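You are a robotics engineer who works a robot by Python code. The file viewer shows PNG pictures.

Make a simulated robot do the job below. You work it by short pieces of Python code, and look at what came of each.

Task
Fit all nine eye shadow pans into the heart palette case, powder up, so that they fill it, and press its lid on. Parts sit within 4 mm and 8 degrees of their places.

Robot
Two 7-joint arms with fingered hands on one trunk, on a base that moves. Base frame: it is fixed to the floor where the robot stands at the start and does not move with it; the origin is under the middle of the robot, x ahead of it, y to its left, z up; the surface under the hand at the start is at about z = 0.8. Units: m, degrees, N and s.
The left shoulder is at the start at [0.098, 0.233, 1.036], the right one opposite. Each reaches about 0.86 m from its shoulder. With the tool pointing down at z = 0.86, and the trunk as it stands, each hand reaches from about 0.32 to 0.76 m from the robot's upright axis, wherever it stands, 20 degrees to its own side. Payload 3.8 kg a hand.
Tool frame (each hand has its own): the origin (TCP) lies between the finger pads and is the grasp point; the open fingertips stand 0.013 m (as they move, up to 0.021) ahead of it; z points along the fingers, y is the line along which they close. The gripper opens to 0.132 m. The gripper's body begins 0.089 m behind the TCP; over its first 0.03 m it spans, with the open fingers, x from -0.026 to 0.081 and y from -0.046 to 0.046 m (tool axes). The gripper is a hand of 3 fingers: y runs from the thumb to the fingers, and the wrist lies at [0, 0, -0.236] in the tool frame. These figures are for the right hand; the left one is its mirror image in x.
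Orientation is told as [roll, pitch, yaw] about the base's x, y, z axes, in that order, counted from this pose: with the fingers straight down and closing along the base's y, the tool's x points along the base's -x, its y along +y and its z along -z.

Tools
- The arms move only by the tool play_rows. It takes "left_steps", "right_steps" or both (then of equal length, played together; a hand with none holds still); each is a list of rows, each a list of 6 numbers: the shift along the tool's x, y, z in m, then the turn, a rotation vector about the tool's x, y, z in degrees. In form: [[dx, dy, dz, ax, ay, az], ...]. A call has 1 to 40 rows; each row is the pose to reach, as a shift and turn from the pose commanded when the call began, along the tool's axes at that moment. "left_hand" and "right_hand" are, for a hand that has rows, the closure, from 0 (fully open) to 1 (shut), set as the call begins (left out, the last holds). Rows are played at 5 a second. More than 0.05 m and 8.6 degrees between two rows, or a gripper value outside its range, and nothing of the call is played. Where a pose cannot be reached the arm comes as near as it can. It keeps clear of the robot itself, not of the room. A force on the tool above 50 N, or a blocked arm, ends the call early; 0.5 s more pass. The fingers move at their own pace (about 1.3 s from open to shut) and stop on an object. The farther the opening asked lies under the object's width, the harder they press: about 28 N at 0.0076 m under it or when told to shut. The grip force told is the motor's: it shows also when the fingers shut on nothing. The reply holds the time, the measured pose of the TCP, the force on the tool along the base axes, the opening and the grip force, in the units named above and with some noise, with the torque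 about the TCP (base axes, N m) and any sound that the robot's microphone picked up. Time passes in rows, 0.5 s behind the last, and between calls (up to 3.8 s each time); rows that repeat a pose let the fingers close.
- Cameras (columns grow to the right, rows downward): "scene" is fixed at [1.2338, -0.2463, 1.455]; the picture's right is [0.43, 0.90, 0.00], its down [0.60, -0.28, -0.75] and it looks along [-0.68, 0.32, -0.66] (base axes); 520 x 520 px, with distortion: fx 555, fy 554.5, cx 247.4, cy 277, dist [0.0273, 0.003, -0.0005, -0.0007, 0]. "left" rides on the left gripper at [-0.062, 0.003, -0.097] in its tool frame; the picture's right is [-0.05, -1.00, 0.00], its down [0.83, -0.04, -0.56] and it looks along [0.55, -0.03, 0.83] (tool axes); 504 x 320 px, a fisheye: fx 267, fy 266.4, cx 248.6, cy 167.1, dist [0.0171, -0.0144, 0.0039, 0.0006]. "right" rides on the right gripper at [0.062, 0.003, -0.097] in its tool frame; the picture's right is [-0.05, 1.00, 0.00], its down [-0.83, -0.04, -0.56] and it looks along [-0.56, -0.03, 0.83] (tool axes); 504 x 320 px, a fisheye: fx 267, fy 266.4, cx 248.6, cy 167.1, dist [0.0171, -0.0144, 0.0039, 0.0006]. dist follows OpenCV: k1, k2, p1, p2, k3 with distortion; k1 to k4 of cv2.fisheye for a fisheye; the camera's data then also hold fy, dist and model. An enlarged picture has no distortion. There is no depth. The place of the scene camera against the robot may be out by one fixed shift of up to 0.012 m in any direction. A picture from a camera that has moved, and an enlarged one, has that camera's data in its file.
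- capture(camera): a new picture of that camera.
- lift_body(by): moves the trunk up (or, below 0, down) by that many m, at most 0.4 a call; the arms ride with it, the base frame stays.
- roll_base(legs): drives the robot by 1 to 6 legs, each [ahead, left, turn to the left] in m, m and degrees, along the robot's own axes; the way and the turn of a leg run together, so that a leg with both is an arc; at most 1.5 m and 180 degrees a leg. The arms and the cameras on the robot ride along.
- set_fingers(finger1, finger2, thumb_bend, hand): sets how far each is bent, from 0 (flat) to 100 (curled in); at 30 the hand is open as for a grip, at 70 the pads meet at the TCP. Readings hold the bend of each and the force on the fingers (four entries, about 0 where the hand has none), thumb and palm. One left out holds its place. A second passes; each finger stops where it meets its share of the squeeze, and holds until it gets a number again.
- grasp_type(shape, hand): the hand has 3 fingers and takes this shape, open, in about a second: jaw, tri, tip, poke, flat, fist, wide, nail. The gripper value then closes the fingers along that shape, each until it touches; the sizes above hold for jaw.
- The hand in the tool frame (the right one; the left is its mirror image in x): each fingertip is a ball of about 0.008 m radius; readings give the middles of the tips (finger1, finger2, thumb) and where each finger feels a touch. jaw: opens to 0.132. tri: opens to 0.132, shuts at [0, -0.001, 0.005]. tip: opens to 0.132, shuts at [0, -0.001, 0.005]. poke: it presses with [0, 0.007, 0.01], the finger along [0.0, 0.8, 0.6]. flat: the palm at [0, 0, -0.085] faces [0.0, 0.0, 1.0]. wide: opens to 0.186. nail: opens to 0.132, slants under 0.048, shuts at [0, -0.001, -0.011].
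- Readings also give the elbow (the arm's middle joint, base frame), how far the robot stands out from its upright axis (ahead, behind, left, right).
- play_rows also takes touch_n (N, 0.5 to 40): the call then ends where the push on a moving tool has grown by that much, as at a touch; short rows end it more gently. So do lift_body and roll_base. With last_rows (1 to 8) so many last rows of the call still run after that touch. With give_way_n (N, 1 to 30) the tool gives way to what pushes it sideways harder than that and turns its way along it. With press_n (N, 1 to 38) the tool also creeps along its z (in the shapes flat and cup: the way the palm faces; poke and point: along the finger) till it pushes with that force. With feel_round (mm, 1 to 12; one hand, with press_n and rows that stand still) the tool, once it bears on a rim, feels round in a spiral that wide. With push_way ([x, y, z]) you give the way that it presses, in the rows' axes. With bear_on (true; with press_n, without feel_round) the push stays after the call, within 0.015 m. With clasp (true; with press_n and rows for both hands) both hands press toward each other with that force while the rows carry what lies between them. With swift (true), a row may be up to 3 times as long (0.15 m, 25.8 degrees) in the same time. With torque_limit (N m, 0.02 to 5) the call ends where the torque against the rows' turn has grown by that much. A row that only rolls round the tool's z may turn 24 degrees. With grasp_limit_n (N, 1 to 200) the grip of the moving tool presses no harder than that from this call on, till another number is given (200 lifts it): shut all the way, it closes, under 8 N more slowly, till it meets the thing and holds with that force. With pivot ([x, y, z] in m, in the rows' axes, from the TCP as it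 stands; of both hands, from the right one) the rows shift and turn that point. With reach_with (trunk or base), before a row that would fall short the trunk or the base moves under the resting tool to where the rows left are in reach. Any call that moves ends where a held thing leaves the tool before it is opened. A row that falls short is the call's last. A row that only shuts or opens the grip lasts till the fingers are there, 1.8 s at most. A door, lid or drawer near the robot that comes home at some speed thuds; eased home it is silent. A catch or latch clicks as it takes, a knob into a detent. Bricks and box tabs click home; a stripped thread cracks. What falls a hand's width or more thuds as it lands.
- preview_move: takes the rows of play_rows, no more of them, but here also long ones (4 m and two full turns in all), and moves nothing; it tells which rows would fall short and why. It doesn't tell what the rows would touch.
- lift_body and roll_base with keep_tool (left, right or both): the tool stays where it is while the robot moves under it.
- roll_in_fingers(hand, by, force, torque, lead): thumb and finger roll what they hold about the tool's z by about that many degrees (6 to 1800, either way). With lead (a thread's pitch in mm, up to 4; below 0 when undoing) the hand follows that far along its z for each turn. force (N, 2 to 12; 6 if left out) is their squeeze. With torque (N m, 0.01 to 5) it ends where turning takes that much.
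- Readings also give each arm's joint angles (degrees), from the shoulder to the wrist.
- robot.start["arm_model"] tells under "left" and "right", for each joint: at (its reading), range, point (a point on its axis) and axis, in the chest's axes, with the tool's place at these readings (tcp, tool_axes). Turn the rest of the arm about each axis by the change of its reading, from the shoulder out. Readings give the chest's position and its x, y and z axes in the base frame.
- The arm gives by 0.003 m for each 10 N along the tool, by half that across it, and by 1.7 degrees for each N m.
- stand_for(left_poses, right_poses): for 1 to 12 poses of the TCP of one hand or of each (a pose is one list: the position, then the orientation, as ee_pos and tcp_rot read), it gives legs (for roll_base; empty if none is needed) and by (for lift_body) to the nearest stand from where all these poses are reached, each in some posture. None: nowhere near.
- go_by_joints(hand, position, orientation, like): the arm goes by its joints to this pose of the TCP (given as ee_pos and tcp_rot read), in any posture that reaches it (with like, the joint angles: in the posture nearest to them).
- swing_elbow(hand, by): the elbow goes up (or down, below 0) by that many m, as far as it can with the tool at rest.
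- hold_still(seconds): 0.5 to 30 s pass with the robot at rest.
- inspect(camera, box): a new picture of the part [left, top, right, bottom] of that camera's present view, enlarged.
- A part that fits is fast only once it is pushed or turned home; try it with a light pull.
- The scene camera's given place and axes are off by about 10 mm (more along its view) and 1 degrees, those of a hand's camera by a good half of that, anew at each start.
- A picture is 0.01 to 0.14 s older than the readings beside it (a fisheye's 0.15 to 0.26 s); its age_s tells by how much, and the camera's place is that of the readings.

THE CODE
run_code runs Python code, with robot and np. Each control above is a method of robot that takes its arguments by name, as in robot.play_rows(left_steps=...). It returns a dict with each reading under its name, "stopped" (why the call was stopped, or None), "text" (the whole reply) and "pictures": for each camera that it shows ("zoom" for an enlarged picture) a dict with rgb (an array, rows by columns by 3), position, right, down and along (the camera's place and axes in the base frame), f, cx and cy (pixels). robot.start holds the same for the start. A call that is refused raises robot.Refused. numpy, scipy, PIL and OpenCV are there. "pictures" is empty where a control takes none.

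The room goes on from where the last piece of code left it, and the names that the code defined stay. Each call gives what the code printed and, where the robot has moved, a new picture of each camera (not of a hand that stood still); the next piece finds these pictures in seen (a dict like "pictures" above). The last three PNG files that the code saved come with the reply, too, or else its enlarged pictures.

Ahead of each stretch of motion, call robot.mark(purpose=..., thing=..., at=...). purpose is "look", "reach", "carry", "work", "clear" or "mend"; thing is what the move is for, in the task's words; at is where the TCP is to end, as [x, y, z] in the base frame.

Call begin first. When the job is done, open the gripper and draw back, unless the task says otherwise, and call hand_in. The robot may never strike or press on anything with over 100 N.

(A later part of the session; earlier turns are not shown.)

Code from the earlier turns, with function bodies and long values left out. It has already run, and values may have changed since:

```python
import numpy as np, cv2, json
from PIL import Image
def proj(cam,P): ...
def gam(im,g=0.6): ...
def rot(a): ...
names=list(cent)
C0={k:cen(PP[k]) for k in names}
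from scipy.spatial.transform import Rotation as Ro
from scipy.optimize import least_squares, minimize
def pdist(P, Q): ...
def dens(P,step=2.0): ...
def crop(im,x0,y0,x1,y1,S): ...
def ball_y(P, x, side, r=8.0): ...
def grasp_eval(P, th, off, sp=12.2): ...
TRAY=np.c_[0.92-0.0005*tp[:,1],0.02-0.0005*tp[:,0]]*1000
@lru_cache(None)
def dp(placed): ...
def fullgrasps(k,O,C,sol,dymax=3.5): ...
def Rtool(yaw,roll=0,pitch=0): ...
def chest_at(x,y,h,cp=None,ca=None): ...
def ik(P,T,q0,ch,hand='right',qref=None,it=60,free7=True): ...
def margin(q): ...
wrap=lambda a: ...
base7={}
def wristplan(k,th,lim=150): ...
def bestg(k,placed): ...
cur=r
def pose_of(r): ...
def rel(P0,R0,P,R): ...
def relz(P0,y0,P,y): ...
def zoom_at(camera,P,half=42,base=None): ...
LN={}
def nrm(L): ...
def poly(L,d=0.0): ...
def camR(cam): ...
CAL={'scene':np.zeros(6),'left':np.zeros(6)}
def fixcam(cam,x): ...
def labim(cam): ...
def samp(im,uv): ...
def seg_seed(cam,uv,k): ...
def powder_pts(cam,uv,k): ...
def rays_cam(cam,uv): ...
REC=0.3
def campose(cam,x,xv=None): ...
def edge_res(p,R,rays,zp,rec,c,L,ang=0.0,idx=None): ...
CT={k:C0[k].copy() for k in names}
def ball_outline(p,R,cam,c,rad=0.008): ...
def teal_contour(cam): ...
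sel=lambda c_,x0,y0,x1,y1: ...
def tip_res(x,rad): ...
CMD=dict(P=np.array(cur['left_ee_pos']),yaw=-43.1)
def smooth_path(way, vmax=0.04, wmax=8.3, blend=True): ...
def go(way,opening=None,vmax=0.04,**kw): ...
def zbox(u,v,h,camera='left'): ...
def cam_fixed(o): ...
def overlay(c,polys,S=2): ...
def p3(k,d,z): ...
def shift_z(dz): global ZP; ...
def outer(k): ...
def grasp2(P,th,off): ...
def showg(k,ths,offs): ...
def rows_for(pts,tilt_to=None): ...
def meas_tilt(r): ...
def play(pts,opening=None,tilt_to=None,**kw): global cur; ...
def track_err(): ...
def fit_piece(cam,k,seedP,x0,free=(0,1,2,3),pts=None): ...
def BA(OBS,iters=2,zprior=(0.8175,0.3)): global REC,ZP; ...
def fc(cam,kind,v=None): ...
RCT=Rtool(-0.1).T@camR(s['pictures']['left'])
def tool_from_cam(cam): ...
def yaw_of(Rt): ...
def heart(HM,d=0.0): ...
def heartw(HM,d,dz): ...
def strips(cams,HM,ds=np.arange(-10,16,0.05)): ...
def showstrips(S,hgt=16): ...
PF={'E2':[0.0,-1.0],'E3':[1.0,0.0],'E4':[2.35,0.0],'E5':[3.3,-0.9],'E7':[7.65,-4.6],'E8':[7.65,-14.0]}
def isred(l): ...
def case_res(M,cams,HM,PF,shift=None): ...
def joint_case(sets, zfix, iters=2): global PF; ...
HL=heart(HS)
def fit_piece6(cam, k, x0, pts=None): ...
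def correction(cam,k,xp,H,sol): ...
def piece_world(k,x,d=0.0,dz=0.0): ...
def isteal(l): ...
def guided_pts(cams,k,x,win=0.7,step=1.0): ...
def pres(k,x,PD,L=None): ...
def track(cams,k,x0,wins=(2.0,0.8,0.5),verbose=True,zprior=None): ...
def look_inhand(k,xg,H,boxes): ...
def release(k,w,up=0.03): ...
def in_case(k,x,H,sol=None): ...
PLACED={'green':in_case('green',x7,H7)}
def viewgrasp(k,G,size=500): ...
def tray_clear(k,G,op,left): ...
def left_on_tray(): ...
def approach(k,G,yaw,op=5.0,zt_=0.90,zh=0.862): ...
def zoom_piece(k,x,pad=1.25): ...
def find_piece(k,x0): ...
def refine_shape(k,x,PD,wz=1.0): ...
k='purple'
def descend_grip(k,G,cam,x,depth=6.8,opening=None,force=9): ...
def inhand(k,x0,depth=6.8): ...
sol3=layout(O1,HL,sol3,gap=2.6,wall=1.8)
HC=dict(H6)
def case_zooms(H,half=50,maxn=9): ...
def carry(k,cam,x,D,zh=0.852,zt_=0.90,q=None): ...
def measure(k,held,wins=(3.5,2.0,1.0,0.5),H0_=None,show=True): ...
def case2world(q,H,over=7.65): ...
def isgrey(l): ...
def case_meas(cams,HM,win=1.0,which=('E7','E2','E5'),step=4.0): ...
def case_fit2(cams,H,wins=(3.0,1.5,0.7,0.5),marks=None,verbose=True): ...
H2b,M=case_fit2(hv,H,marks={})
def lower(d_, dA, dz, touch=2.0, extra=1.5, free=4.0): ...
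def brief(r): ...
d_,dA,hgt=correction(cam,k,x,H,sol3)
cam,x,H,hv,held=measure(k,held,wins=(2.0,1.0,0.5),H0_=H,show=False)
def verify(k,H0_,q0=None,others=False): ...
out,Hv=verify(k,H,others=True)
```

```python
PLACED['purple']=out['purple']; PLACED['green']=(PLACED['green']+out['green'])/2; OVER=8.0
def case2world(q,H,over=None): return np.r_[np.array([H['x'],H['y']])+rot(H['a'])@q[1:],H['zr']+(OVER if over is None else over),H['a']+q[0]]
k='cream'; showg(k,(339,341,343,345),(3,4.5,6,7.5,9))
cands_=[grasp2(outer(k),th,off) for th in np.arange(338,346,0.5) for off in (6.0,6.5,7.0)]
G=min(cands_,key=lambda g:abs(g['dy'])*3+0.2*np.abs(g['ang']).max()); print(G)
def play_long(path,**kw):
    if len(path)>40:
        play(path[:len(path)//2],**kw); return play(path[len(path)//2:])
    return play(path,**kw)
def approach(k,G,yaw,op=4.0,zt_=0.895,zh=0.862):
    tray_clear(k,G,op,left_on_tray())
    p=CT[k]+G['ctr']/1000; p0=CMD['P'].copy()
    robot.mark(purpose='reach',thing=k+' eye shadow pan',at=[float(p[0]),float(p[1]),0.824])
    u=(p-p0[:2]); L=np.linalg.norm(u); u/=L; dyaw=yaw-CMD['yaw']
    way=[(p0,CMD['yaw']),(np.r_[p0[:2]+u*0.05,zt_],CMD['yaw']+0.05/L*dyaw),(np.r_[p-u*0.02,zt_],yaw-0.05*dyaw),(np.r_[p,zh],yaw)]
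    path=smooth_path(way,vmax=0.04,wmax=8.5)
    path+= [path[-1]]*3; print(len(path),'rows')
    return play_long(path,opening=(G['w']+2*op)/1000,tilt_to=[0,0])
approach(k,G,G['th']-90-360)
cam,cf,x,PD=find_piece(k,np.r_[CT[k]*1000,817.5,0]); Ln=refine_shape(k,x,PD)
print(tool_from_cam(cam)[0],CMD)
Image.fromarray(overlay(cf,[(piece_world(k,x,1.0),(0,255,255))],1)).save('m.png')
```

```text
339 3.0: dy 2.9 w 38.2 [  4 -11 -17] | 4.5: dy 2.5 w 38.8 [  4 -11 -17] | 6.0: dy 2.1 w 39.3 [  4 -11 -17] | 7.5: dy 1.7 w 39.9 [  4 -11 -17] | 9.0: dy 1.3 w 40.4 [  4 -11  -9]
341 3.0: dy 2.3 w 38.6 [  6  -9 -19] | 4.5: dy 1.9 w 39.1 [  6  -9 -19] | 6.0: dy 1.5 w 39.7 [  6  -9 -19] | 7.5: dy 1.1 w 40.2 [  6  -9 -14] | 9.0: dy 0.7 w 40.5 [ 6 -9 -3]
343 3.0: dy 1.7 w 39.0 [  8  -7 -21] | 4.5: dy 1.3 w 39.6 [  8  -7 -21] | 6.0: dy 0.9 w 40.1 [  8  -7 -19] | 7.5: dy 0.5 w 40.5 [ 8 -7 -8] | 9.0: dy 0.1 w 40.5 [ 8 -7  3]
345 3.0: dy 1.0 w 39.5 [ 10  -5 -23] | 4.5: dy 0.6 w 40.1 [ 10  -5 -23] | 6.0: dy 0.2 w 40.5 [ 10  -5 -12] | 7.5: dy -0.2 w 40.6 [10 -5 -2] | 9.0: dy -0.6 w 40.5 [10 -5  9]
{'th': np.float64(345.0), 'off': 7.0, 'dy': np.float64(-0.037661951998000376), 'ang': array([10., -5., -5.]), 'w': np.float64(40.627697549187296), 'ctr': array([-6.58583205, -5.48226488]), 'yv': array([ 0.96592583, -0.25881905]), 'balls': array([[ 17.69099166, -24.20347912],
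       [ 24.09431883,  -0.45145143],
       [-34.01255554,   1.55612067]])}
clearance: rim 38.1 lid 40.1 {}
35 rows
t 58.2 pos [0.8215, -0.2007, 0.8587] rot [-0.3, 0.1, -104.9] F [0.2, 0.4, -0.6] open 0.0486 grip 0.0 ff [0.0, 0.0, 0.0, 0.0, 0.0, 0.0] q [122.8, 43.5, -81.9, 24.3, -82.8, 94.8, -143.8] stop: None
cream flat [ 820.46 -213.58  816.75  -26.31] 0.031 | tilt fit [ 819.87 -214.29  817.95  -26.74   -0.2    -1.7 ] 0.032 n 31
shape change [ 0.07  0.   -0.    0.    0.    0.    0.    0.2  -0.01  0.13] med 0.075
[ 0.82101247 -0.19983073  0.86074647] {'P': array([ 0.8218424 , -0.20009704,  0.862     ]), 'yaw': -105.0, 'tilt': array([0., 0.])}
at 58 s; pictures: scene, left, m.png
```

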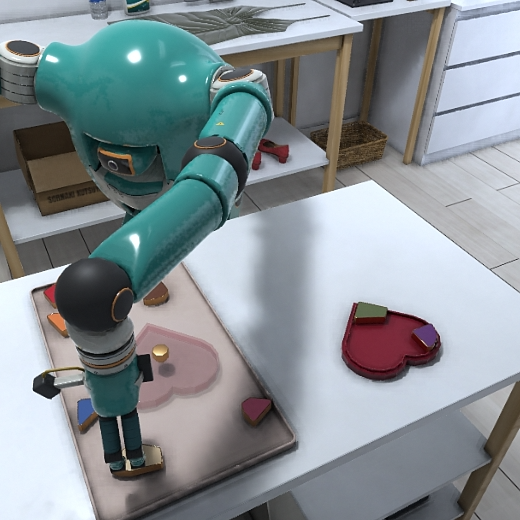

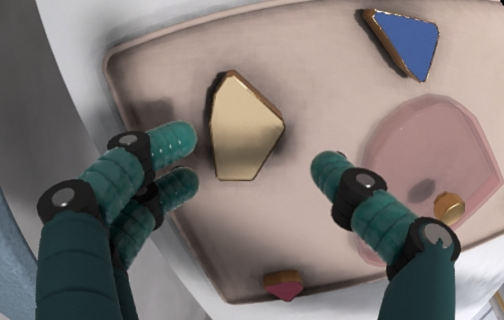

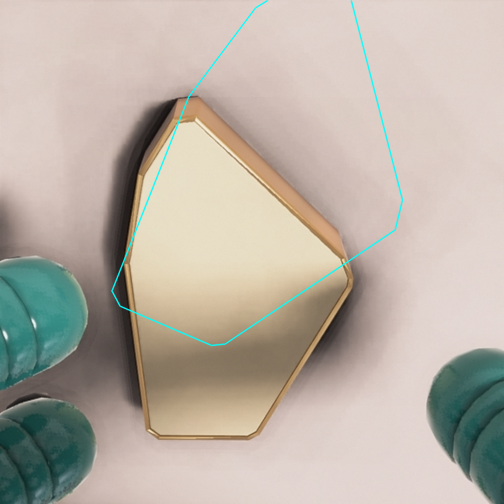

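```python
def coarse(cf,k,x0,rng=4.0,angs=(-2,0,2)):
    lab=labim(cf); best=(-1,None)
    sh=np.array([(a,b) for a in np.arange(-rng,rng+.01,0.4) for b in np.arange(-rng,rng+.01,0.4)])
    for da in angs:
        xx=np.array(x0[:4],float); xx[3]+=da
        A=dens(piece_world(k,xx,-0.5)[:,:2]*1000,2.5)
        Pp=piece_world(k,xx)[:,:2]*1000; e=np.roll(Pp,-1,0)-Pp; pts=[]
        for i in range(len(Pp)):
            L=np.linalg.norm(e[i]); n=np.array([e[i,1],-e[i,0]])/L
            for t_ in np.linspace(0.15,0.85,max(1,int(L/3))): pts.append([Pp[i]+t_*e[i]+n*d for d in(-1.2,-0.5,0.5)])
        pts=np.array(pts); X=(sh[:,None,None]+pts[None]).reshape(-1,2)
        uv=proj(cf,np.c_[X,np.full(len(X),xx[2])]/1000).reshape(len(sh),-1,2)
        S=samp(lab,uv).reshape(len(sh),len(pts),3,3)
        sc_=(np.minimum(np.linalg.norm(S[:,:,2]-S[:,:,1],axis=-1),15)-np.minimum(np.linalg.norm(S[:,:,1]-S[:,:,0],axis=-1),15)).mean(1)
        j=sc_.argmax()
        if sc_[j]>best[0]: best=(sc_[j],np.r_[xx[:2]+sh[j],xx[2:]])
    return best[1]
def find_piece(k,x0):
    cam=zoom_piece(k,x0,1.25); cf=fc(cam,'left'); x1=coarse(cf,k,x0)
    x,x6,PD=track([cf],k,x1,wins=(1.2,0.6,0.4)); return cam,cf,x,PD
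cam,cf,x,PD=find_piece(k,np.r_[CT[k]*1000,817.0,0]); Ln=refine_shape(k,x,PD)
Image.fromarray(overlay(cf,[(piece_world(k,x,1.0),(0,255,255))],2)).save('m.png')
```

```text
cream flat [ 831.15 -192.66  816.21    0.1 ] 0.026 | tilt fit [ 831.14 -192.63  816.19    0.12   -0.02   -0.48] 0.019 n 163
shape change [0.09 0.1  0.07 0.   0.01 0.   0.02 0.   0.04 0.18] med 0.01
at 58 s; pictures: m.png
```

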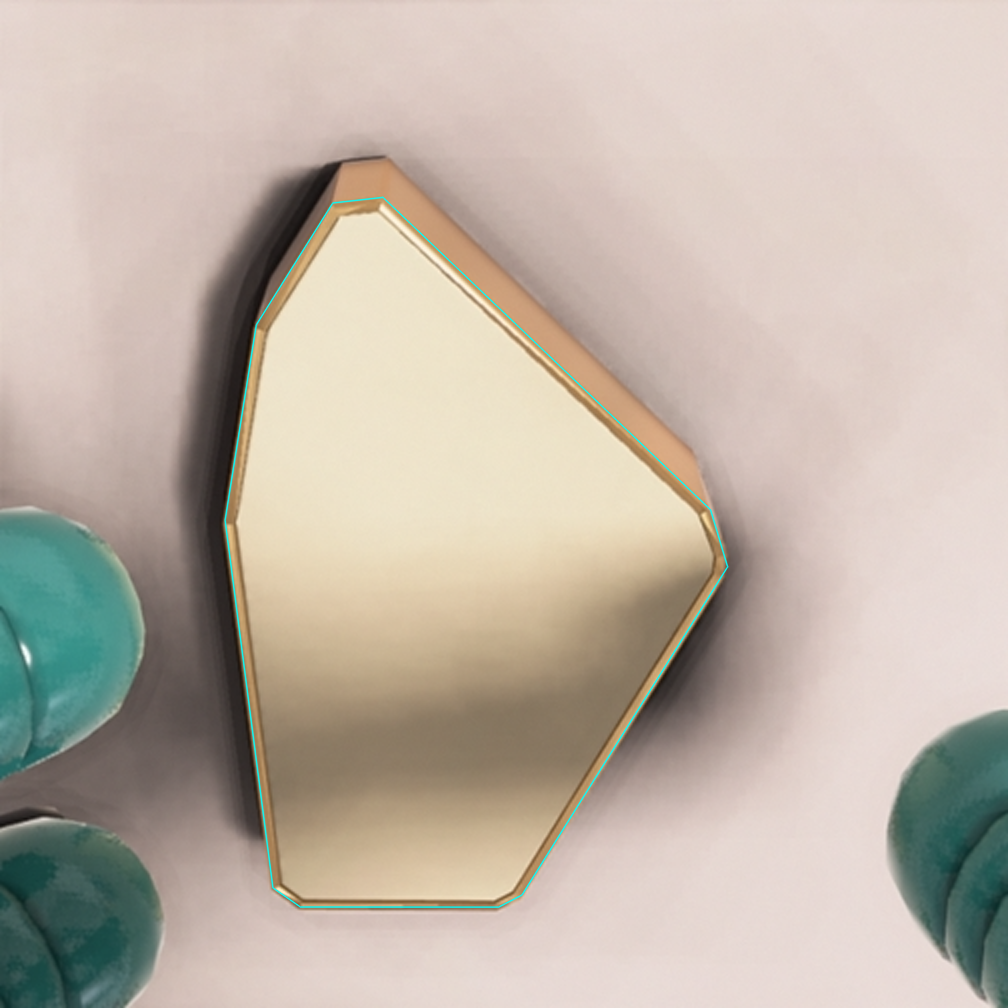

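```python
LN[k]=Ln
CAL['left'][:3]+=RCT.T@np.array([-1.2,-1.0,0])
for n in ('red','black','brown','orange'): CT[n]=CT[n]+[0.0002,-0.0015]
for n in ('blue','cream','pink'): CT[n]=CT[n]+[0.0015,0.0004]
HC.update(x=771.4,y=223.0,a=0.6)
cf=fc(cam,'left'); x,_,_=track([cf],k,coarse(cf,k,x),wins=(1.0,0.5,0.4))
G=grasp2(outer(k),345,7.5); print(G['ang'],G['dy'])
r_=descend_grip(k,G,cam,x,depth=7.0)
cam,cf,x,PD=inhand(k,x)
Image.fromarray(overlay(cf,[(piece_world(k,x,1.0),(0,255,255))],1)).save('m.png')
```

```text
cream flat [ 829.87 -193.57  816.21    0.11] 0.011 | tilt fit [ 829.87 -193.56  816.21    0.11   -0.01   -0.03] 0.01 n 162
[10. -5. -3.] -0.1877482583058523
descend [  2.5   0.2 -37.5] turn 0.05
t 59.7 pos [0.8253, -0.1999, 0.8211] rot [-0.3, 0.1, -104.9] F [0.4, -0.2, -0.7] open 0.0486 grip 0.0 ff [0.1, 0.0, 0.1, 0.0, 0.1, 0.0] q [119.3, 42.6, -81.7, 23.6, -82.8, 91.4, -144.5] stop: None
t 61.1 pos [0.8255, -0.1996, 0.8211] rot [-0.3, 0.1, -104.9] F [1.3, 0.7, -0.9] open 0.0364 grip 9.0 ff [4.1, 4.0, 0.0, 0.0, 7.6, 0.0] q [119.3, 42.6, -81.7, 23.7, -82.8, 91.4, -144.4] stop: None
['left_touch: [[-0.0109, 0.0211, 0.0047], [0.0105, 0.0199, 0.0054], [-0.0024, -0.0202, 0.0039]]']
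cream flat [ 831.32 -194.21  817.31    1.5 ] 0.028 | tilt fit [ 831.31 -194.27  817.41    1.47   -0.08    0.21] 0.015 n 138
pan top below TCP 6.5
at 61 s; pictures: scene, left, m.png
```

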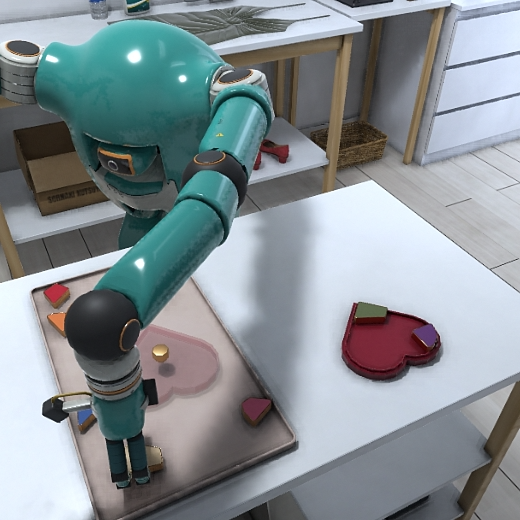

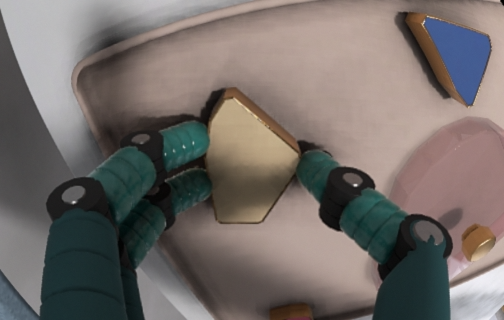

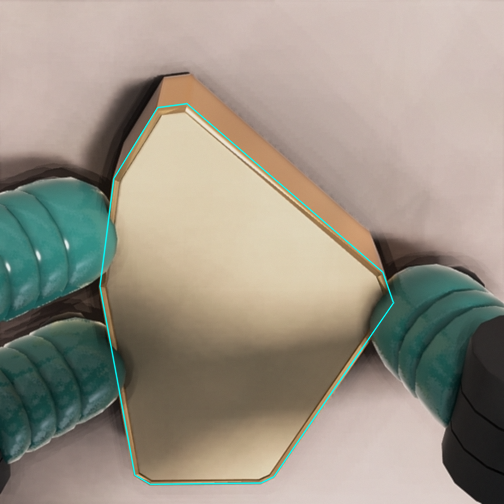

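```python
def layout_fixed(gap=2.6,wall=1.8,verbose=True):
    O={n:outer(n) for n in names}; Dn={n:dens(O[n],3) for n in names}; ks=[n for n in names if n not in PLACED]
    def world(x):
        q=dict(PLACED); q.update({n:x[3*i:3*i+3] for i,n in enumerate(ks)})
        return {n:(O[n]@rot(q[n][0]).T+q[n][1:],Dn[n]@rot(q[n][0]).T+q[n][1:]) for n in names}
    x0=np.array([sol3[n] for n in ks],float).ravel(); W=world(x0)
    pairs=[(a,b) for a in names for b in names if a!=b and (a in ks or b in ks) and pdist(W[a][0],W[b][1]).min()<5]
    def res(x):
        W=world(x)
        return np.concatenate([np.maximum(0,gap-pdist(W[a][0],W[b][1]))**2 for a,b in pairs]+[1.4*np.maximum(0,wall+pdist(HL,W[n][1]))**2 for n in ks])
    x=least_squares(res,x0,max_nfev=25).x; W=world(x)
    if verbose: print({a+'-'+b:round(float(min(pdist(W[a][0],W[b][1]).min(),pdist(W[b][0],W[a][1]).min())),2) for a,b in pairs if a<b},{n:round(float(-pdist(HL,W[n][1]).max()),2) for n in ks})
    for i,n in enumerate(ks): sol3[n]=x[3*i:3*i+3]
layout_fixed()
def carry(k,cam,x,D,zh=0.855,zt_=0.895,q=None):
    Pt,Rt=tool_from_cam(cam); q=sol3[k] if q is None else q
    D=D+wrap(HC['a']+q[0]-x[3]-D)
    tc=np.array([HC['x'],HC['y']])+rot(HC['a'])@q[1:]
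    xy=(tc+rot(D)@(Pt[:2]*1000-x[:2]))/1000; yw=CMD['yaw']+D; p0=CMD['P'].copy(); y0=CMD['yaw']
    robot.mark(purpose='carry',thing=k+' eye shadow pan',at=[float(xy[0]),float(xy[1]),0.833])
    u=xy-p0[:2]; u/=np.linalg.norm(u)
    way=[(p0,y0),(p0+[0,0,0.035],y0),(np.r_[p0[:2]+u*0.05,zt_],y0+0.12*D),(np.r_[xy-u*0.015,zt_-0.01],yw-0.04*D),(np.r_[xy,zh],yw)]
    path=smooth_path(way,vmax=0.036); path+=[path[-1]]*4; print(len(path),'rows')
    play_long(path)
    return (Pt,Rt,x)
def tiltcam(c_,t):
    T=Ro.from_rotvec(np.radians([t[0],t[1],0])).as_matrix(); c=dict(c_)
    for a in('right','down','along'): c[a]=T@np.array(c_[a])
    return c
def case_fit3(cams,H,wins=(3.0,1.5,0.7,0.5)):
    H,M=case_fit2(cams,H,wins,marks={},verbose=False); free=('x','y','a','zr'); x0=np.r_[[H[k_] for k_ in free],0,0]
    wt=np.array([0.5 if m[1]=='E8' else 1 for m in M])
    def f_(x):
        T=Ro.from_rotvec(np.radians([x[4],x[5],0])).as_matrix()
        return np.r_[case_res(M,cams,dict(H,**dict(zip(free,x))),PF,lambda p,d,i:(p,d@T.T))*wt,x[4:]*0.5]
    so=least_squares(f_,x0,loss='cauchy',f_scale=0.1); H=dict(H,**dict(zip(free,so.x)))
    sd=np.sqrt(np.diag(np.linalg.inv(so.jac.T@so.jac)))*0.15
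    print('case',so.x.round(2),'sd',sd.round(2),'n',len(M),'med',np.median(np.abs(so.fun)).round(3),'segs',sorted({m[2] for m in M}))
    return H,so.x[4:]
def neighbours(ns,H,t):
    out={}
    for n in ns:
        xg=case2world(PLACED[n],H)
        try:
            cf=tiltcam(fc(zoom_piece(n,xg,1.1),'left'),t); x,x6,PD=track([cf],n,xg,wins=(1.5,0.7,0.5),verbose=False,zprior=xg[2])
            j=edge_res(PD[0,0]-x[:3]/1000,np.eye(3),PD[:,1],0.0,REC,np.zeros(2),LN[n],x[3]); good=np.abs(j[0])<0.1
            q=np.r_[wrap(x[3]-H['a']),rot(H['a']).T@(x[:2]-[H['x'],H['y']])]
            print('  ',n,'vs noted: turn %.2f'%wrap(q[0]-PLACED[n][0]),(q[1:]-PLACED[n][1:]).round(2),'over %.2f'%(x[2]-H['zr']),'good pts',good.sum(),'edges',len(set(j[1][good]))); out[n]=q
        except Exception as e: print('  ',n,'not seen')
    return out
def gaps(k,q,others=None):
    A=outer(k)@rot(q[0]).T+q[1:]; o={}
    for n,qq in (PLACED if others is None else others).items():
        if n==k: continue
        B=outer(n)@rot(qq[0]).T+qq[1:]; d=min(pdist(A,B).min(),pdist(B,A).min())
        if d<5: o[n]=round(float(d),2)
    print('   gaps',o)
def measure(k,held,wins=(3.5,2.0,1.0,0.5),H0_=None,show=True,nb=()):
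    Pt0,Rt0,x0=held
    cam=zbox(255,148,85); Pt,Rt=tool_from_cam(cam); dy=wrap(yaw_of(Rt)-yaw_of(Rt0))
    H=dict(HC if H0_ is None else H0_); hv=case_zooms(H); H,t=case_fit3(hv,H,wins)
    xg=np.r_[(Rt@Rt0.T@(x0[:3]/1000-Pt0)+Pt)*1000,x0[3]+dy]
    xu,_,_=track([fc(cam,'left')],k,xg,wins=(1.5,0.7,0.5),verbose=False); print('moved in the hand',(xu-xg).round(2))
    x,x6,PD=track([tiltcam(fc(cam,'left'),t)],k,xu,wins=(1.0,0.5))
    q=in_case(k,x,H); gaps(k,q); NB=neighbours(nb,H,t)
    W_=tiltcam(fc(zbox(252,160,160),'left'),t); polys=[(heartw(H,*PF['E2']),(0,255,255)),(piece_world(k,x,1.0),(255,255,0))]
    for n,q in PLACED.items(): polys.append((piece_world(n,case2world(q,H),1.0),(0,255,0)))
    Image.fromarray(overlay(dict(W_,rgb=gam(W_['rgb'],0.75)),polys,2 if show else 1)).save('m.png')
    return cam,x,H,NB,(Pt,Rt,xu)
held=carry(k,cam,x,145)
cam,x,H,NB,held=measure(k,held,nb=('green','purple')); correction(cam,k,x,H,sol3); print(CMD,held[0])
```

```text
{'black-red': 1.28, 'black-brown': 1.2, 'black-blue': 1.19, 'black-green': 1.23, 'brown-red': 1.19, 'brown-orange': 1.31, 'brown-pink': 1.39, 'blue-brown': 1.82, 'blue-orange': 1.29, 'cream-red': 1.18, 'cream-purple': 1.19, 'cream-green': 1.05, 'cream-pink': 1.65, 'green-red': 3.32, 'pink-red': 1.39, 'pink-purple': 1.4} {'red': 19.16, 'black': 0.3, 'brown': 0.33, 'orange': 0.41, 'blue': 0.42, 'cream': 0.33, 'pink': 0.19}
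25 rows
t 66.2 pos [0.7853, 0.2695, 0.8518] rot [0.3, -0.2, 39.5] F [0.4, -0.8, -0.1] open 0.0359 grip 6.5 ff [3.0, 2.4, 0.0, 0.0, 4.9, 0.1] q [109.2, 125.9, -89.4, 96.8, -73.0, 81.7, -13.1] stop: None
case [769.99 223.32   0.65 817.21  -0.01   0.05] sd [0.17 0.21 0.05 0.25 0.09 0.07] n 87 med 0.017 segs [0, 3, 4, 5, 6, 7, 8, 9, 10, 11, 13, 14, 16, 17]
moved in the hand [ 0.25 -0.07 -0.27  0.41]
cream flat [776.83 269.72 845.97 146.19] 0.035 | tilt fit [776.98 269.78 846.31 146.21   0.89  -0.01] 0.014 n 140
cream in case [145.54   7.37  46.32] error: turn 0.15 [1.08 1.77] top over rim 28.76 wall gap -1.34
   gaps {'green': 3.07, 'purple': 0.14}
   green vs noted: turn 0.04 [0.18 0.16] over 7.79 good pts 101 edges 5
   purple vs noted: turn 0.01 [ 0.56 -0.11] over 8.36 good pts 109 edges 9
shift [-1.06 -1.8 ] turn -0.15 pan top over rim 28.8
{'P': array([0.78520445, 0.26873881, 0.855     ]), 'yaw': 39.54369427120926, 'tilt': array([0., 0.])} [0.78462933 0.27081672 0.85273304]
at 66 s; pictures: scene, left, m.png
```

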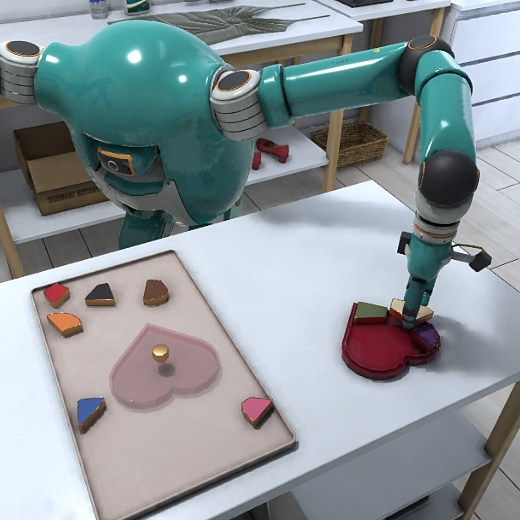

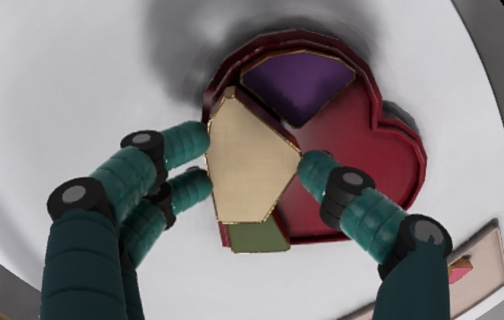

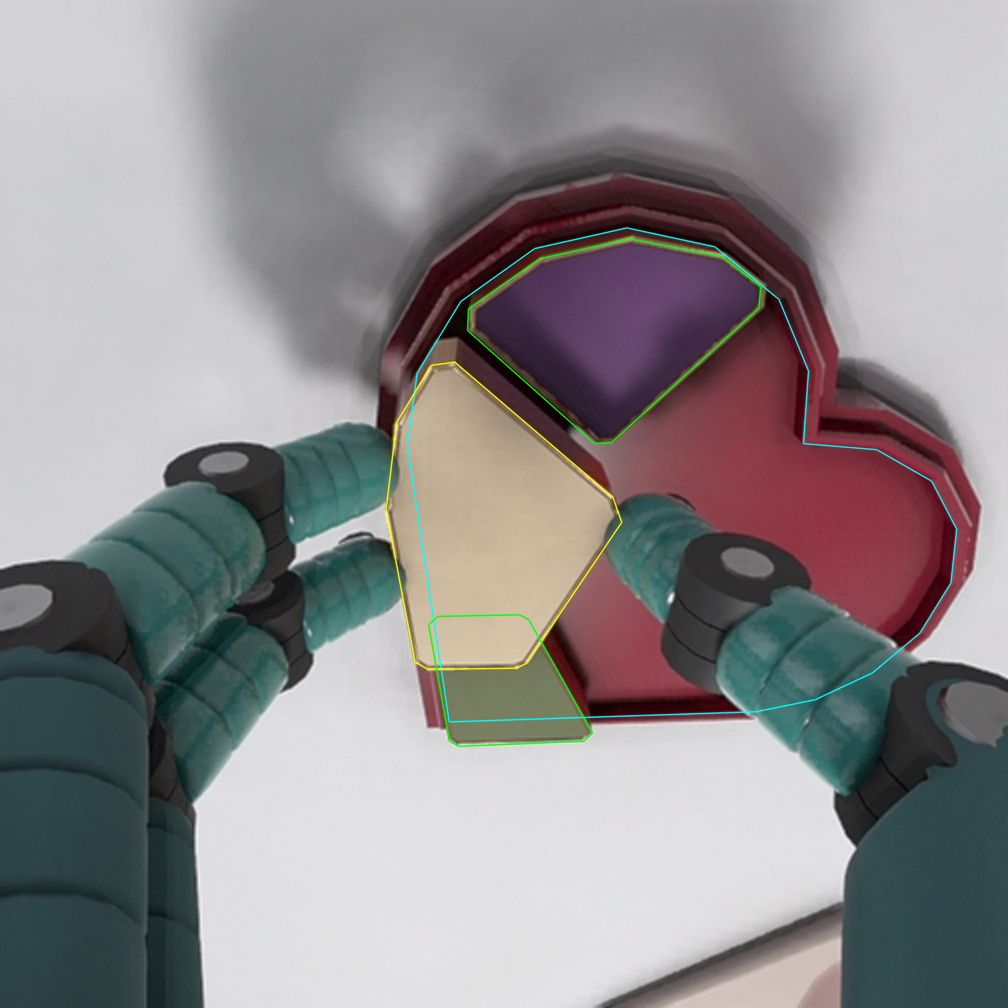

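```python
PLACED['purple']=(PLACED['purple']+NB['purple'])/2; PLACED['green']=(2*PLACED['green']+NB['green'])/3
sol3['cream'][1]+=0.15
d_,dA,hgt=correction(cam,k,x,H,sol3)
lower(d_,dA,hgt-15.0,extra=0.0)
cam,x,H,NB,held=measure(k,held,wins=(2.5,1.5,0.7,0.5),H0_=H,show=False); correction(cam,k,x,H,sol3); print(CMD,held[0])
```

```text
shift [-0.91 -1.8 ] turn -0.15 pan top over rim 28.8
t 68.6 pos [0.7848, 0.2664, 0.8401] rot [0.3, -0.3, 39.4] F [0.0, -0.1, -1.2] open 0.0359 grip 6.5 ff [3.2, 2.4, 0.0, 0.1, 4.9, 0.0] q [108.3, 125.5, -90.5, 97.4, -73.1, 79.4, -12.7] stop: None
went down 11.7 of 13.8 ['left_touch: [[-0.0118, 0.0199, 0.0049], [0.0117, 0.0194, 0.0051], [-0.0031, -0.021, 0.0039]]']
case [771.51 223.9    0.62 816.33  -0.05   0.02] sd [0.16 0.2  0.06 0.23 0.09 0.06] n 96 med 0.023 segs [0, 4, 5, 6, 7, 8, 9, 10, 11, 13, 14, 17]
moved in the hand [-0.01 -0.01 -0.05 -0.  ]
cream flat [777.99 267.53 833.29 146.13] 0.036 | tilt fit [778.15 267.6  833.65 146.15   0.91  -0.03] 0.013 n 141
cream in case [145.51   6.96  43.56] error: turn 0.12 [ 0.52 -0.99] top over rim 16.96 wall gap 1.35
   gaps {'green': 0.8, 'purple': 0.83}
shift [-0.52  0.97] turn -0.12 pan top over rim 17.0
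{'P': array([0.78429759, 0.26693643, 0.8412432 ]), 'yaw': 39.39642005271156, 'tilt': array([0., 0.])} [0.78576156 0.26868929 0.84009236]
at 69 s; pictures: scene, left, m.png
```

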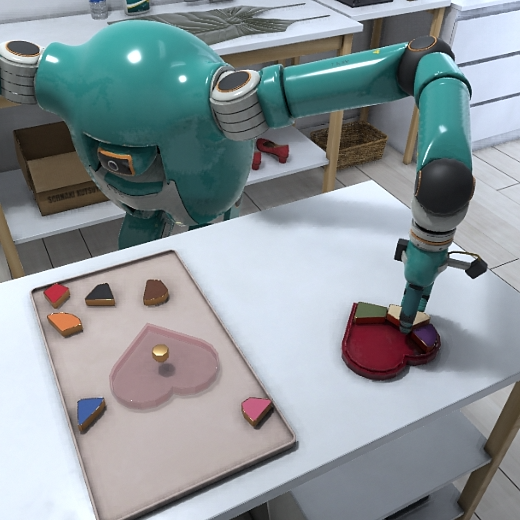

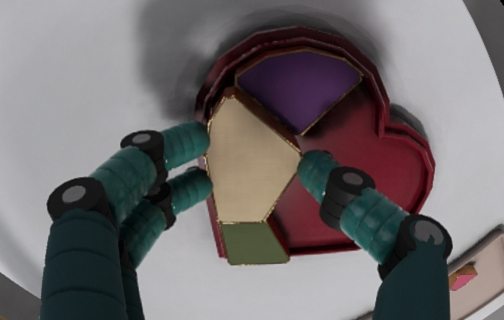

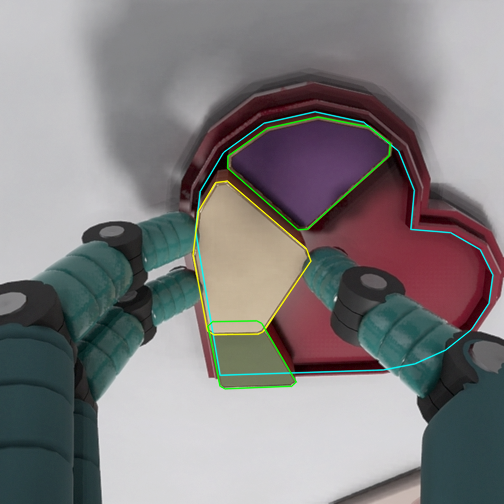

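```python
d_,dA,hgt=correction(cam,k,x,H,sol3)
lower(d_*0.9,dA,hgt-8.0,extra=1.2,free=1.0)
cam,x,H,NB,held=measure(k,held,wins=(2.5,1.5,0.7,0.5),H0_=H,show=False)
```

```text
shift [-0.52  0.97] turn -0.12 pan top over rim 17.0
t 70.8 pos [0.7835, 0.2678, 0.8301] rot [0.3, -0.3, 39.4] F [-0.5, 0.2, 0.7] open 0.0359 grip 6.0 ff [3.2, 2.5, 0.0, 0.1, 5.1, 0.0] q [111.9, 125.3, -95.1, 98.0, -74.4, 78.3, -12.3] stop: None
went down 10.0 of 9.0 ['left_touch: [[-0.0107, 0.0199, 0.0041], [0.0115, 0.0192, 0.0051], [-0.0028, -0.0213, 0.0037]]']
case [771.   223.21   0.7  817.04   0.06   0.06] sd [0.15 0.17 0.06 0.19 0.08 0.07] n 85 med 0.016 segs [0, 1, 4, 5, 6, 7, 8, 9, 10, 11, 13, 14, 17]
moved in the hand [ 0.22 -0.05  0.35  0.21]
cream flat [776.39 267.64 824.33 146.39] 0.022 | tilt fit [776.47 267.68 824.53 146.39   0.43  -0.04] 0.012 n 139
cream in case [145.69   5.94  44.36] error: turn 0.29 [-0.5  -0.19] top over rim 7.29 wall gap 0.29
   gaps {'green': 0.62, 'purple': 1.83}
at 71 s; pictures: scene, left, m.png
```

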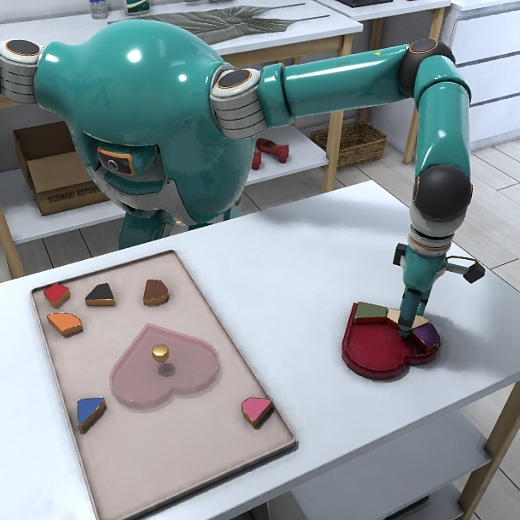

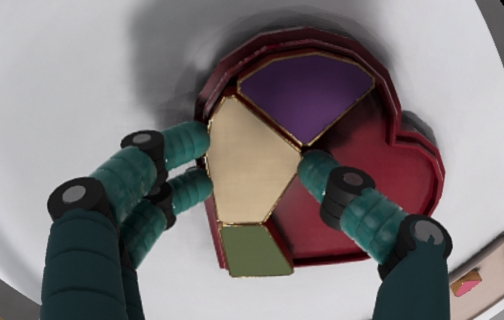

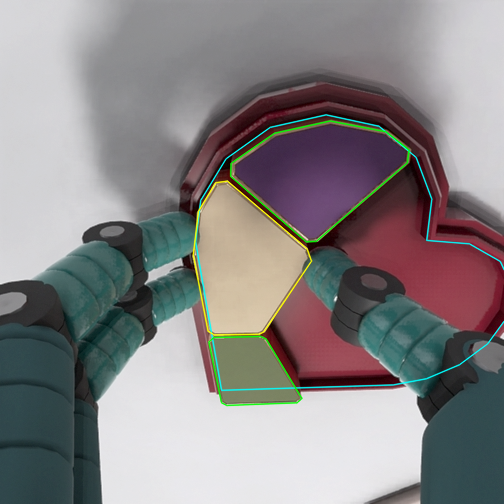

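```python
def verify(k,H0_,nb=()):
    H,t=case_fit3(case_zooms(H0_),H0_,(4.0,2.5,1.5,0.7,0.5))
    xg=case2world(sol3[k],H); cf=tiltcam(fc(zoom_piece(k,xg,1.15),'left'),t)
    x,x6,PD=track([cf],k,coarse(cf,k,xg,2.4),wins=(1.0,0.6,0.4)); q=in_case(k,x,H); gaps(k,q)
    NB=neighbours(nb,H,t)
    W_=zbox(252,130,130); Image.fromarray(gam(W_['rgb'],0.75)).save('m.png')
    return q,NB,H
release(k,0.047)
q,NB,Hv=verify(k,H,('green','purple'))
def options(k,lim=155,maxn=14,trayfree=5.0,ths=range(0,360,3),drop=False):
    P=outer(k); out=[]; Wl={n:outer(n)@rot(q_[0]).T+q_[1:] for n,q_ in PLACED.items()}; off_=(CT[k]-C0[k])*1000
    for th in ths:
        wr=wristplan(k,th,lim)
        if wr is None: continue
        for off in np.arange(-10.5,10.6,1.5):
            g_=grasp_eval(P,th,off)
            if not(g_ and abs(g_['dy'])<3 and g_['mu']<22): continue
            op=np.vstack([g_['balls'],g_['balls']+g_['yv']*np.array([[2.5],[2.5],[-2.5]])])
            B=op@rot(sol3[k][0]).T+sol3[k][1:]; cl=min(pdist(w,B).min() for w in Wl.values())
            if cl<7.5 and not drop: continue
            tr=np.abs(pdist(TRAY+off_,op+CT[k]*1000)).min()
            if tr<trayfree: continue
            nb=[grasp_eval(P,th,off+do) for do in (1.2,-1.2)]; rob=max([g_['mu']]+[x_['mu'] if x_ else 99 for x_ in nb])
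            cost=rob+2*abs(g_['dy'])+0.5*abs(off)+0.15*np.abs(g_['ang'][:2]).max()+0.4*abs(g_['ang'][2])
            out.append((cost,'th %d off %.1f dy %.1f mu %.0f rob %.0f w %.1f ang %s clear %.1f tray %.1f wrist %s'%(th,off,g_['dy'],g_['mu'],rob,g_['w'],g_['ang'],cl,tr,np.round(wr))))
    for c_,t_ in sorted(out)[:maxn]: print('%.0f'%c_,t_)
```

```text
t 73.4 pos [0.7836, 0.2681, 0.8595] rot [0.3, -0.3, 39.4] F [0.2, -0.3, -0.7] open 0.0466 grip 0.0 ff [0.0, 0.1, 0.1, 0.0, 0.1, 0.0] q [112.3, 126.1, -90.6, 97.2, -73.9, 83.4, -12.4] stop: None
case [771.07 222.75   0.73 819.16   0.06   0.  ] sd [0.18 0.25 0.05 0.21 0.09 0.07] n 79 med 0.011 segs [0, 3, 4, 5, 6, 7, 8, 9, 10, 13, 16, 17]
cream flat [776.96 266.04 826.48 146.71] 0.019 | tilt fit [777.01 266.09 826.66 146.7    0.2   -0.22] 0.012 n 162
cream in case [145.98   6.44  43.21] error: turn 0.58 [-0.   -1.34] top over rim 7.32 wall gap 1.40
   gaps {'green': 0.23, 'purple': 1.3}
   green vs noted: turn -0.08 [0.3  0.24] over 8.00 good pts 142 edges 7
   purple vs noted: turn 0.12 [ 0.26 -0.12] over 8.01 good pts 106 edges 8
at 73 s; pictures: scene, left, m.png
```

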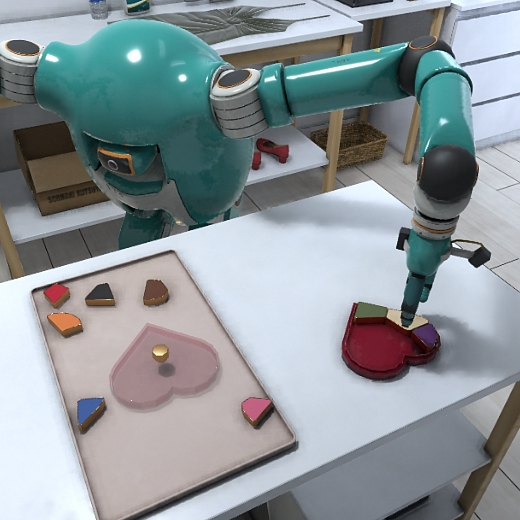

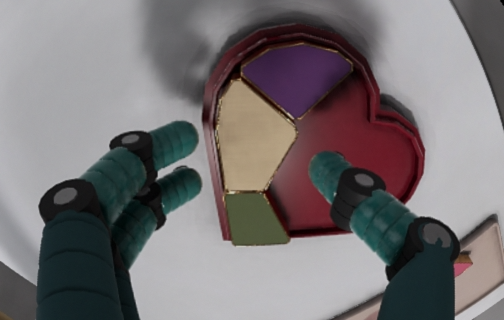

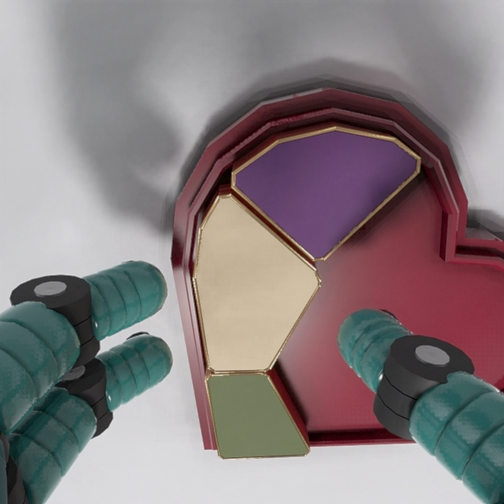

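```python
PLACED['cream']=q
for n in NB: PLACED[n]=(2*PLACED[n]+NB[n])/3
base7.update({(n,w):base7[n,w]+(-8 if w=='pick' else 0) for n in names for w in('pick','place')})
options('pink',trayfree=3.0)
print('with a shallow release'); options('pink',drop=True,trayfree=7,maxn=8)
```

```text
30 th 150 off -3.0 dy 1.4 mu 18 rob 20 w 37.5 ang [  2. -34.   1.] clear 8.3 tray 4.4 wrist [60. 63. 29. 68.]
31 th 147 off -3.0 dy 2.0 mu 15 rob 18 w 37.7 ang [ -1. -27.  -8.] clear 9.5 tray 3.2 wrist [57. 63. 26. 65.]
35 th 153 off -4.5 dy 2.6 mu 19 rob 20 w 36.4 ang [  5. -41.  -2.] clear 8.3 tray 6.8 wrist [63. 63. 32. 71.]
38 th 150 off -4.5 dy 2.8 mu 20 rob 20 w 36.7 ang [  2. -44. -10.] clear 9.5 tray 5.6 wrist [60. 63. 29. 68.]
46 th 147 off -4.5 dy 3.0 mu 19 rob 25 w 36.9 ang [ -1. -40. -19.] clear 10.6 tray 4.4 wrist [57. 63. 26. 65.]
with a shallow release
12 th 30 off 4.5 dy -1.0 mu 2 rob 7 w 32.7 ang [2. 2. 2.] clear -9.2 tray 8.4 wrist [-60.  63. -91. -52.]
13 th 27 off 4.5 dy 0.3 mu 4 rob 7 w 32.7 ang [-1. -1. -6.] clear -9.2 tray 9.5 wrist [-63.  63. -94. -55.]
15 th 27 off 3.0 dy 0.3 mu 7 rob 7 w 32.4 ang [ -1.  -1. -13.] clear -9.2 tray 8.2 wrist [-63.  63. -94. -55.]
16 th 27 off 6.0 dy 0.2 mu 4 rob 9 w 32.7 ang [ 4. -1.  5.] clear -9.2 tray 10.8 wrist [-63.  63. -94. -55.]
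16 th 24 off 6.0 dy 1.4 mu 1 rob 8 w 32.7 ang [ 9. -4. -3.] clear -9.2 tray 11.9 wrist [-66.  63. -97. -58.]
16 th 21 off 0.0 dy 2.8 mu 7 rob 7 w 31.3 ang [-7. -7. -7.] clear -9.2 tray 7.5 wrist [ -69.   63. -100.  -61.]
16 th 24 off 1.5 dy 1.5 mu 8 rob 8 w 31.8 ang [ -4.  -4. -10.] clear -9.2 tray 7.8 wrist [-66.  63. -97. -58.]
17 th 204 off 0.0 dy -2.3 mu 1 rob 5 w 29.4 ang [ 33. -25.   4.] clear -9.2 tray 17.4 wrist [114.  63.  83. 122.]
at 73 s; pictures: none, as the robot has not moved
```

```python
k='pink'; G=grasp2(outer(k),28,5.0); print(G['ang'],G['dy'],G['w'])
approach(k,G,G['th']-90,op=3.5)
cam,cf,x,PD=find_piece(k,np.r_[CT[k]*1000,817.0,0]); Ln=refine_shape(k,x,PD)
print(tool_from_cam(cam)[0],CMD)
Image.fromarray(overlay(cf,[(piece_world(k,x,1.0),(0,255,255))],2)).save('m.png')
```

```text
[0. 0. 2.] -0.16659340216133245 32.70658817256849
clearance: rim 8.6 lid 42.8 {}
18 rows
t 77.0 pos [0.8268, -0.0334, 0.8612] rot [0.2, 0.3, -61.9] F [-0.4, 0.0, -0.2] open 0.0389 grip 0.0 ff [0.0, 0.1, 0.0, 0.0, 0.1, 0.0] q [117.6, 80.7, -82.8, 72.6, -78.7, 90.3, -90.5] stop: None
pink flat [825.39 -24.83 818.57   0.07] 0.015 | tilt fit [825.38 -24.78 818.43   0.14  -0.04   0.48] 0.011 n 113
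shape change [-0.01  0.03 -0.    0.01 -0.01  0.01  0.1   0.07 -0.02] med 0.006
[ 0.82579673 -0.03341023  0.86322481] {'P': array([ 0.82434342, -0.0319206 ,  0.862     ]), 'yaw': -62.0, 'tilt': array([0., 0.])}
at 77 s; pictures: scene, left, m.png
```

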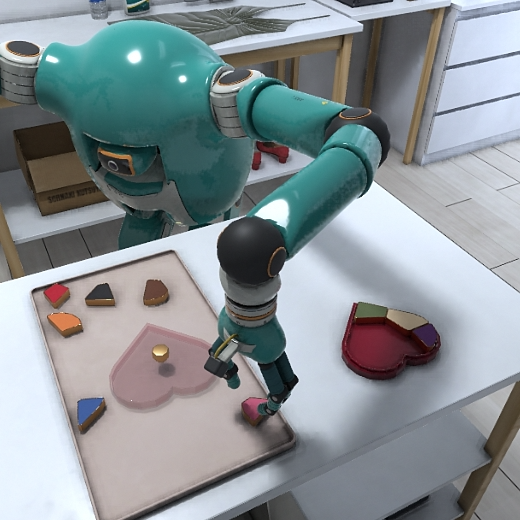

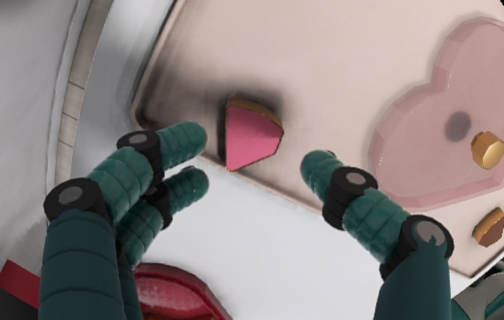

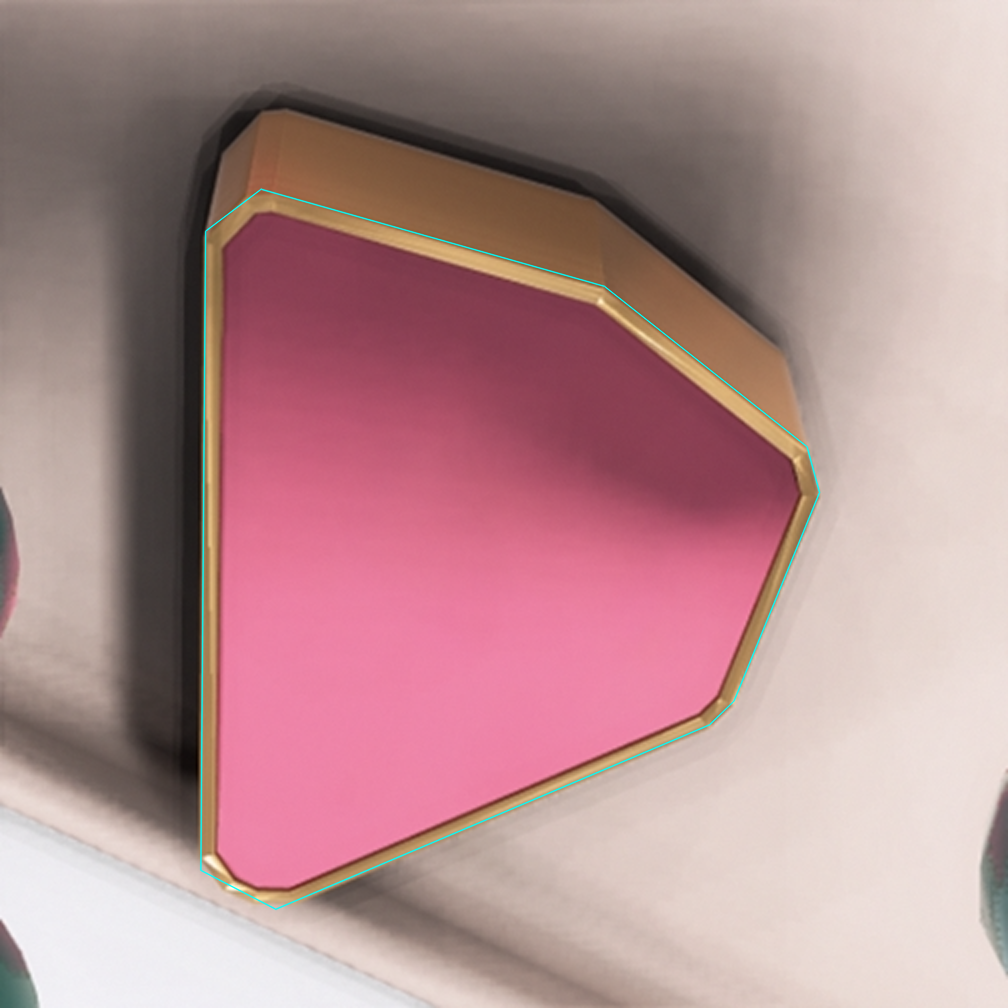

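```python
LN[k]=Ln
r_=descend_grip(k,G,cam,x,depth=7.5,force=8)
cam,cf,x,PD=inhand(k,x,7.5)
Image.fromarray(overlay(cf,[(piece_world(k,x,1.0),(0,255,255))],1)).save('m.png')
```

```text
descend [ -1.7   2.2 -37.2] turn 0.09
t 78.6 pos [0.8231, -0.0288, 0.8231] rot [0.2, 0.3, -61.9] F [-0.2, 0.8, 0.0] open 0.0389 grip 0.0 ff [0.0, 0.0, 0.1, 0.0, 0.0, 0.1] q [113.3, 81.3, -83.1, 75.3, -79.3, 85.5, -89.5] stop: None
t 79.7 pos [0.8231, -0.0291, 0.8232] rot [0.2, 0.3, -61.9] F [0.9, 0.6, -0.2] open 0.0281 grip 7.8 ff [3.5, 3.4, 0.0, 0.1, 6.6, 0.1] q [113.3, 81.3, -83.1, 75.3, -79.3, 85.5, -89.5] stop: None
['left_touch: [[-0.0117, 0.0167, 0.005], [0.0114, 0.0158, 0.0051], [-0.001, -0.016, 0.0039]]']
pink flat [822.91 -20.04 807.91   1.01] 0.015 | tilt fit [822.96 -20.1  807.79   0.81  -0.84  -0.47] 0.028 n 63
pan top below TCP 16.0
at 80 s; pictures: scene, left, m.png
```

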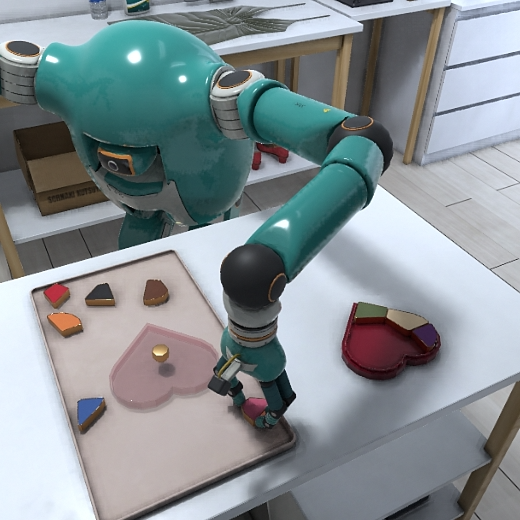

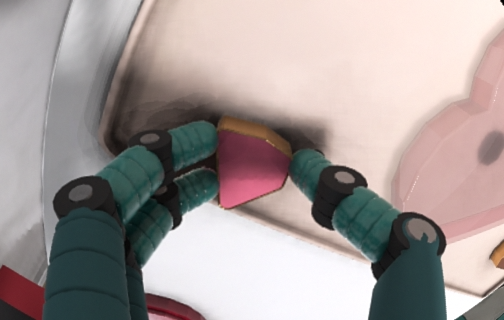

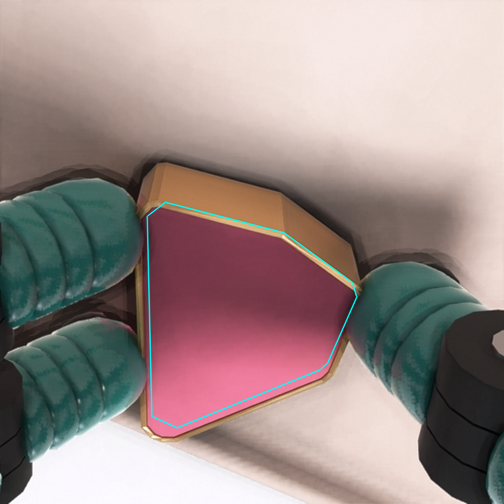

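```python
def robust_track(cf,k,x0,dzs=(-2,0,2),rng=2.8):
    best=None
    for dz in dzs:
        xx=np.array(x0[:4],float); v=xx[:3]/1000-cf['position']; xx[:3]+=v/v[2]*dz
        try:
            x,x6,PD=track([cf],k,coarse(cf,k,xx,rng),wins=(1.0,0.6,0.4),verbose=False)
        except Exception as e: continue
        n=(np.abs(pres(k,x6,PD))<0.07).sum()
        if best is None or n>best[0]: best=(n,x,x6,PD)
    n,x,x6,PD=best; print(k,'flat',x.round(2),'| tilt fit',x6.round(2),'inliers',n,'of',len(PD)); return x,x6,PD
def inhand(k,x0,depth=6.8):
    cam=zbox(255,148,80); Pt,Rt=tool_from_cam(cam); cf=fc(cam,'left')
    x,x6,PD=robust_track(cf,k,np.r_[x0[:2],Pt[2]*1000-depth,x0[3]])
    print('pan top below TCP %.1f'%(Pt[2]*1000-x[2])); return cam,cf,x,PD
cam,cf,x,PD=inhand(k,np.array([825.4,-24.8,0,0]),6.0)
Image.fromarray(overlay(cf,[(piece_world(k,x,1.0),(0,255,255))],1)).save('m.png')
```

```text
pink flat [825.82 -23.97 817.11   1.  ] | tilt fit [825.93 -24.04 817.21   1.34  -0.37   0.6 ] inliers 76 of 97
pan top below TCP 6.8
at 80 s; pictures: m.png
```

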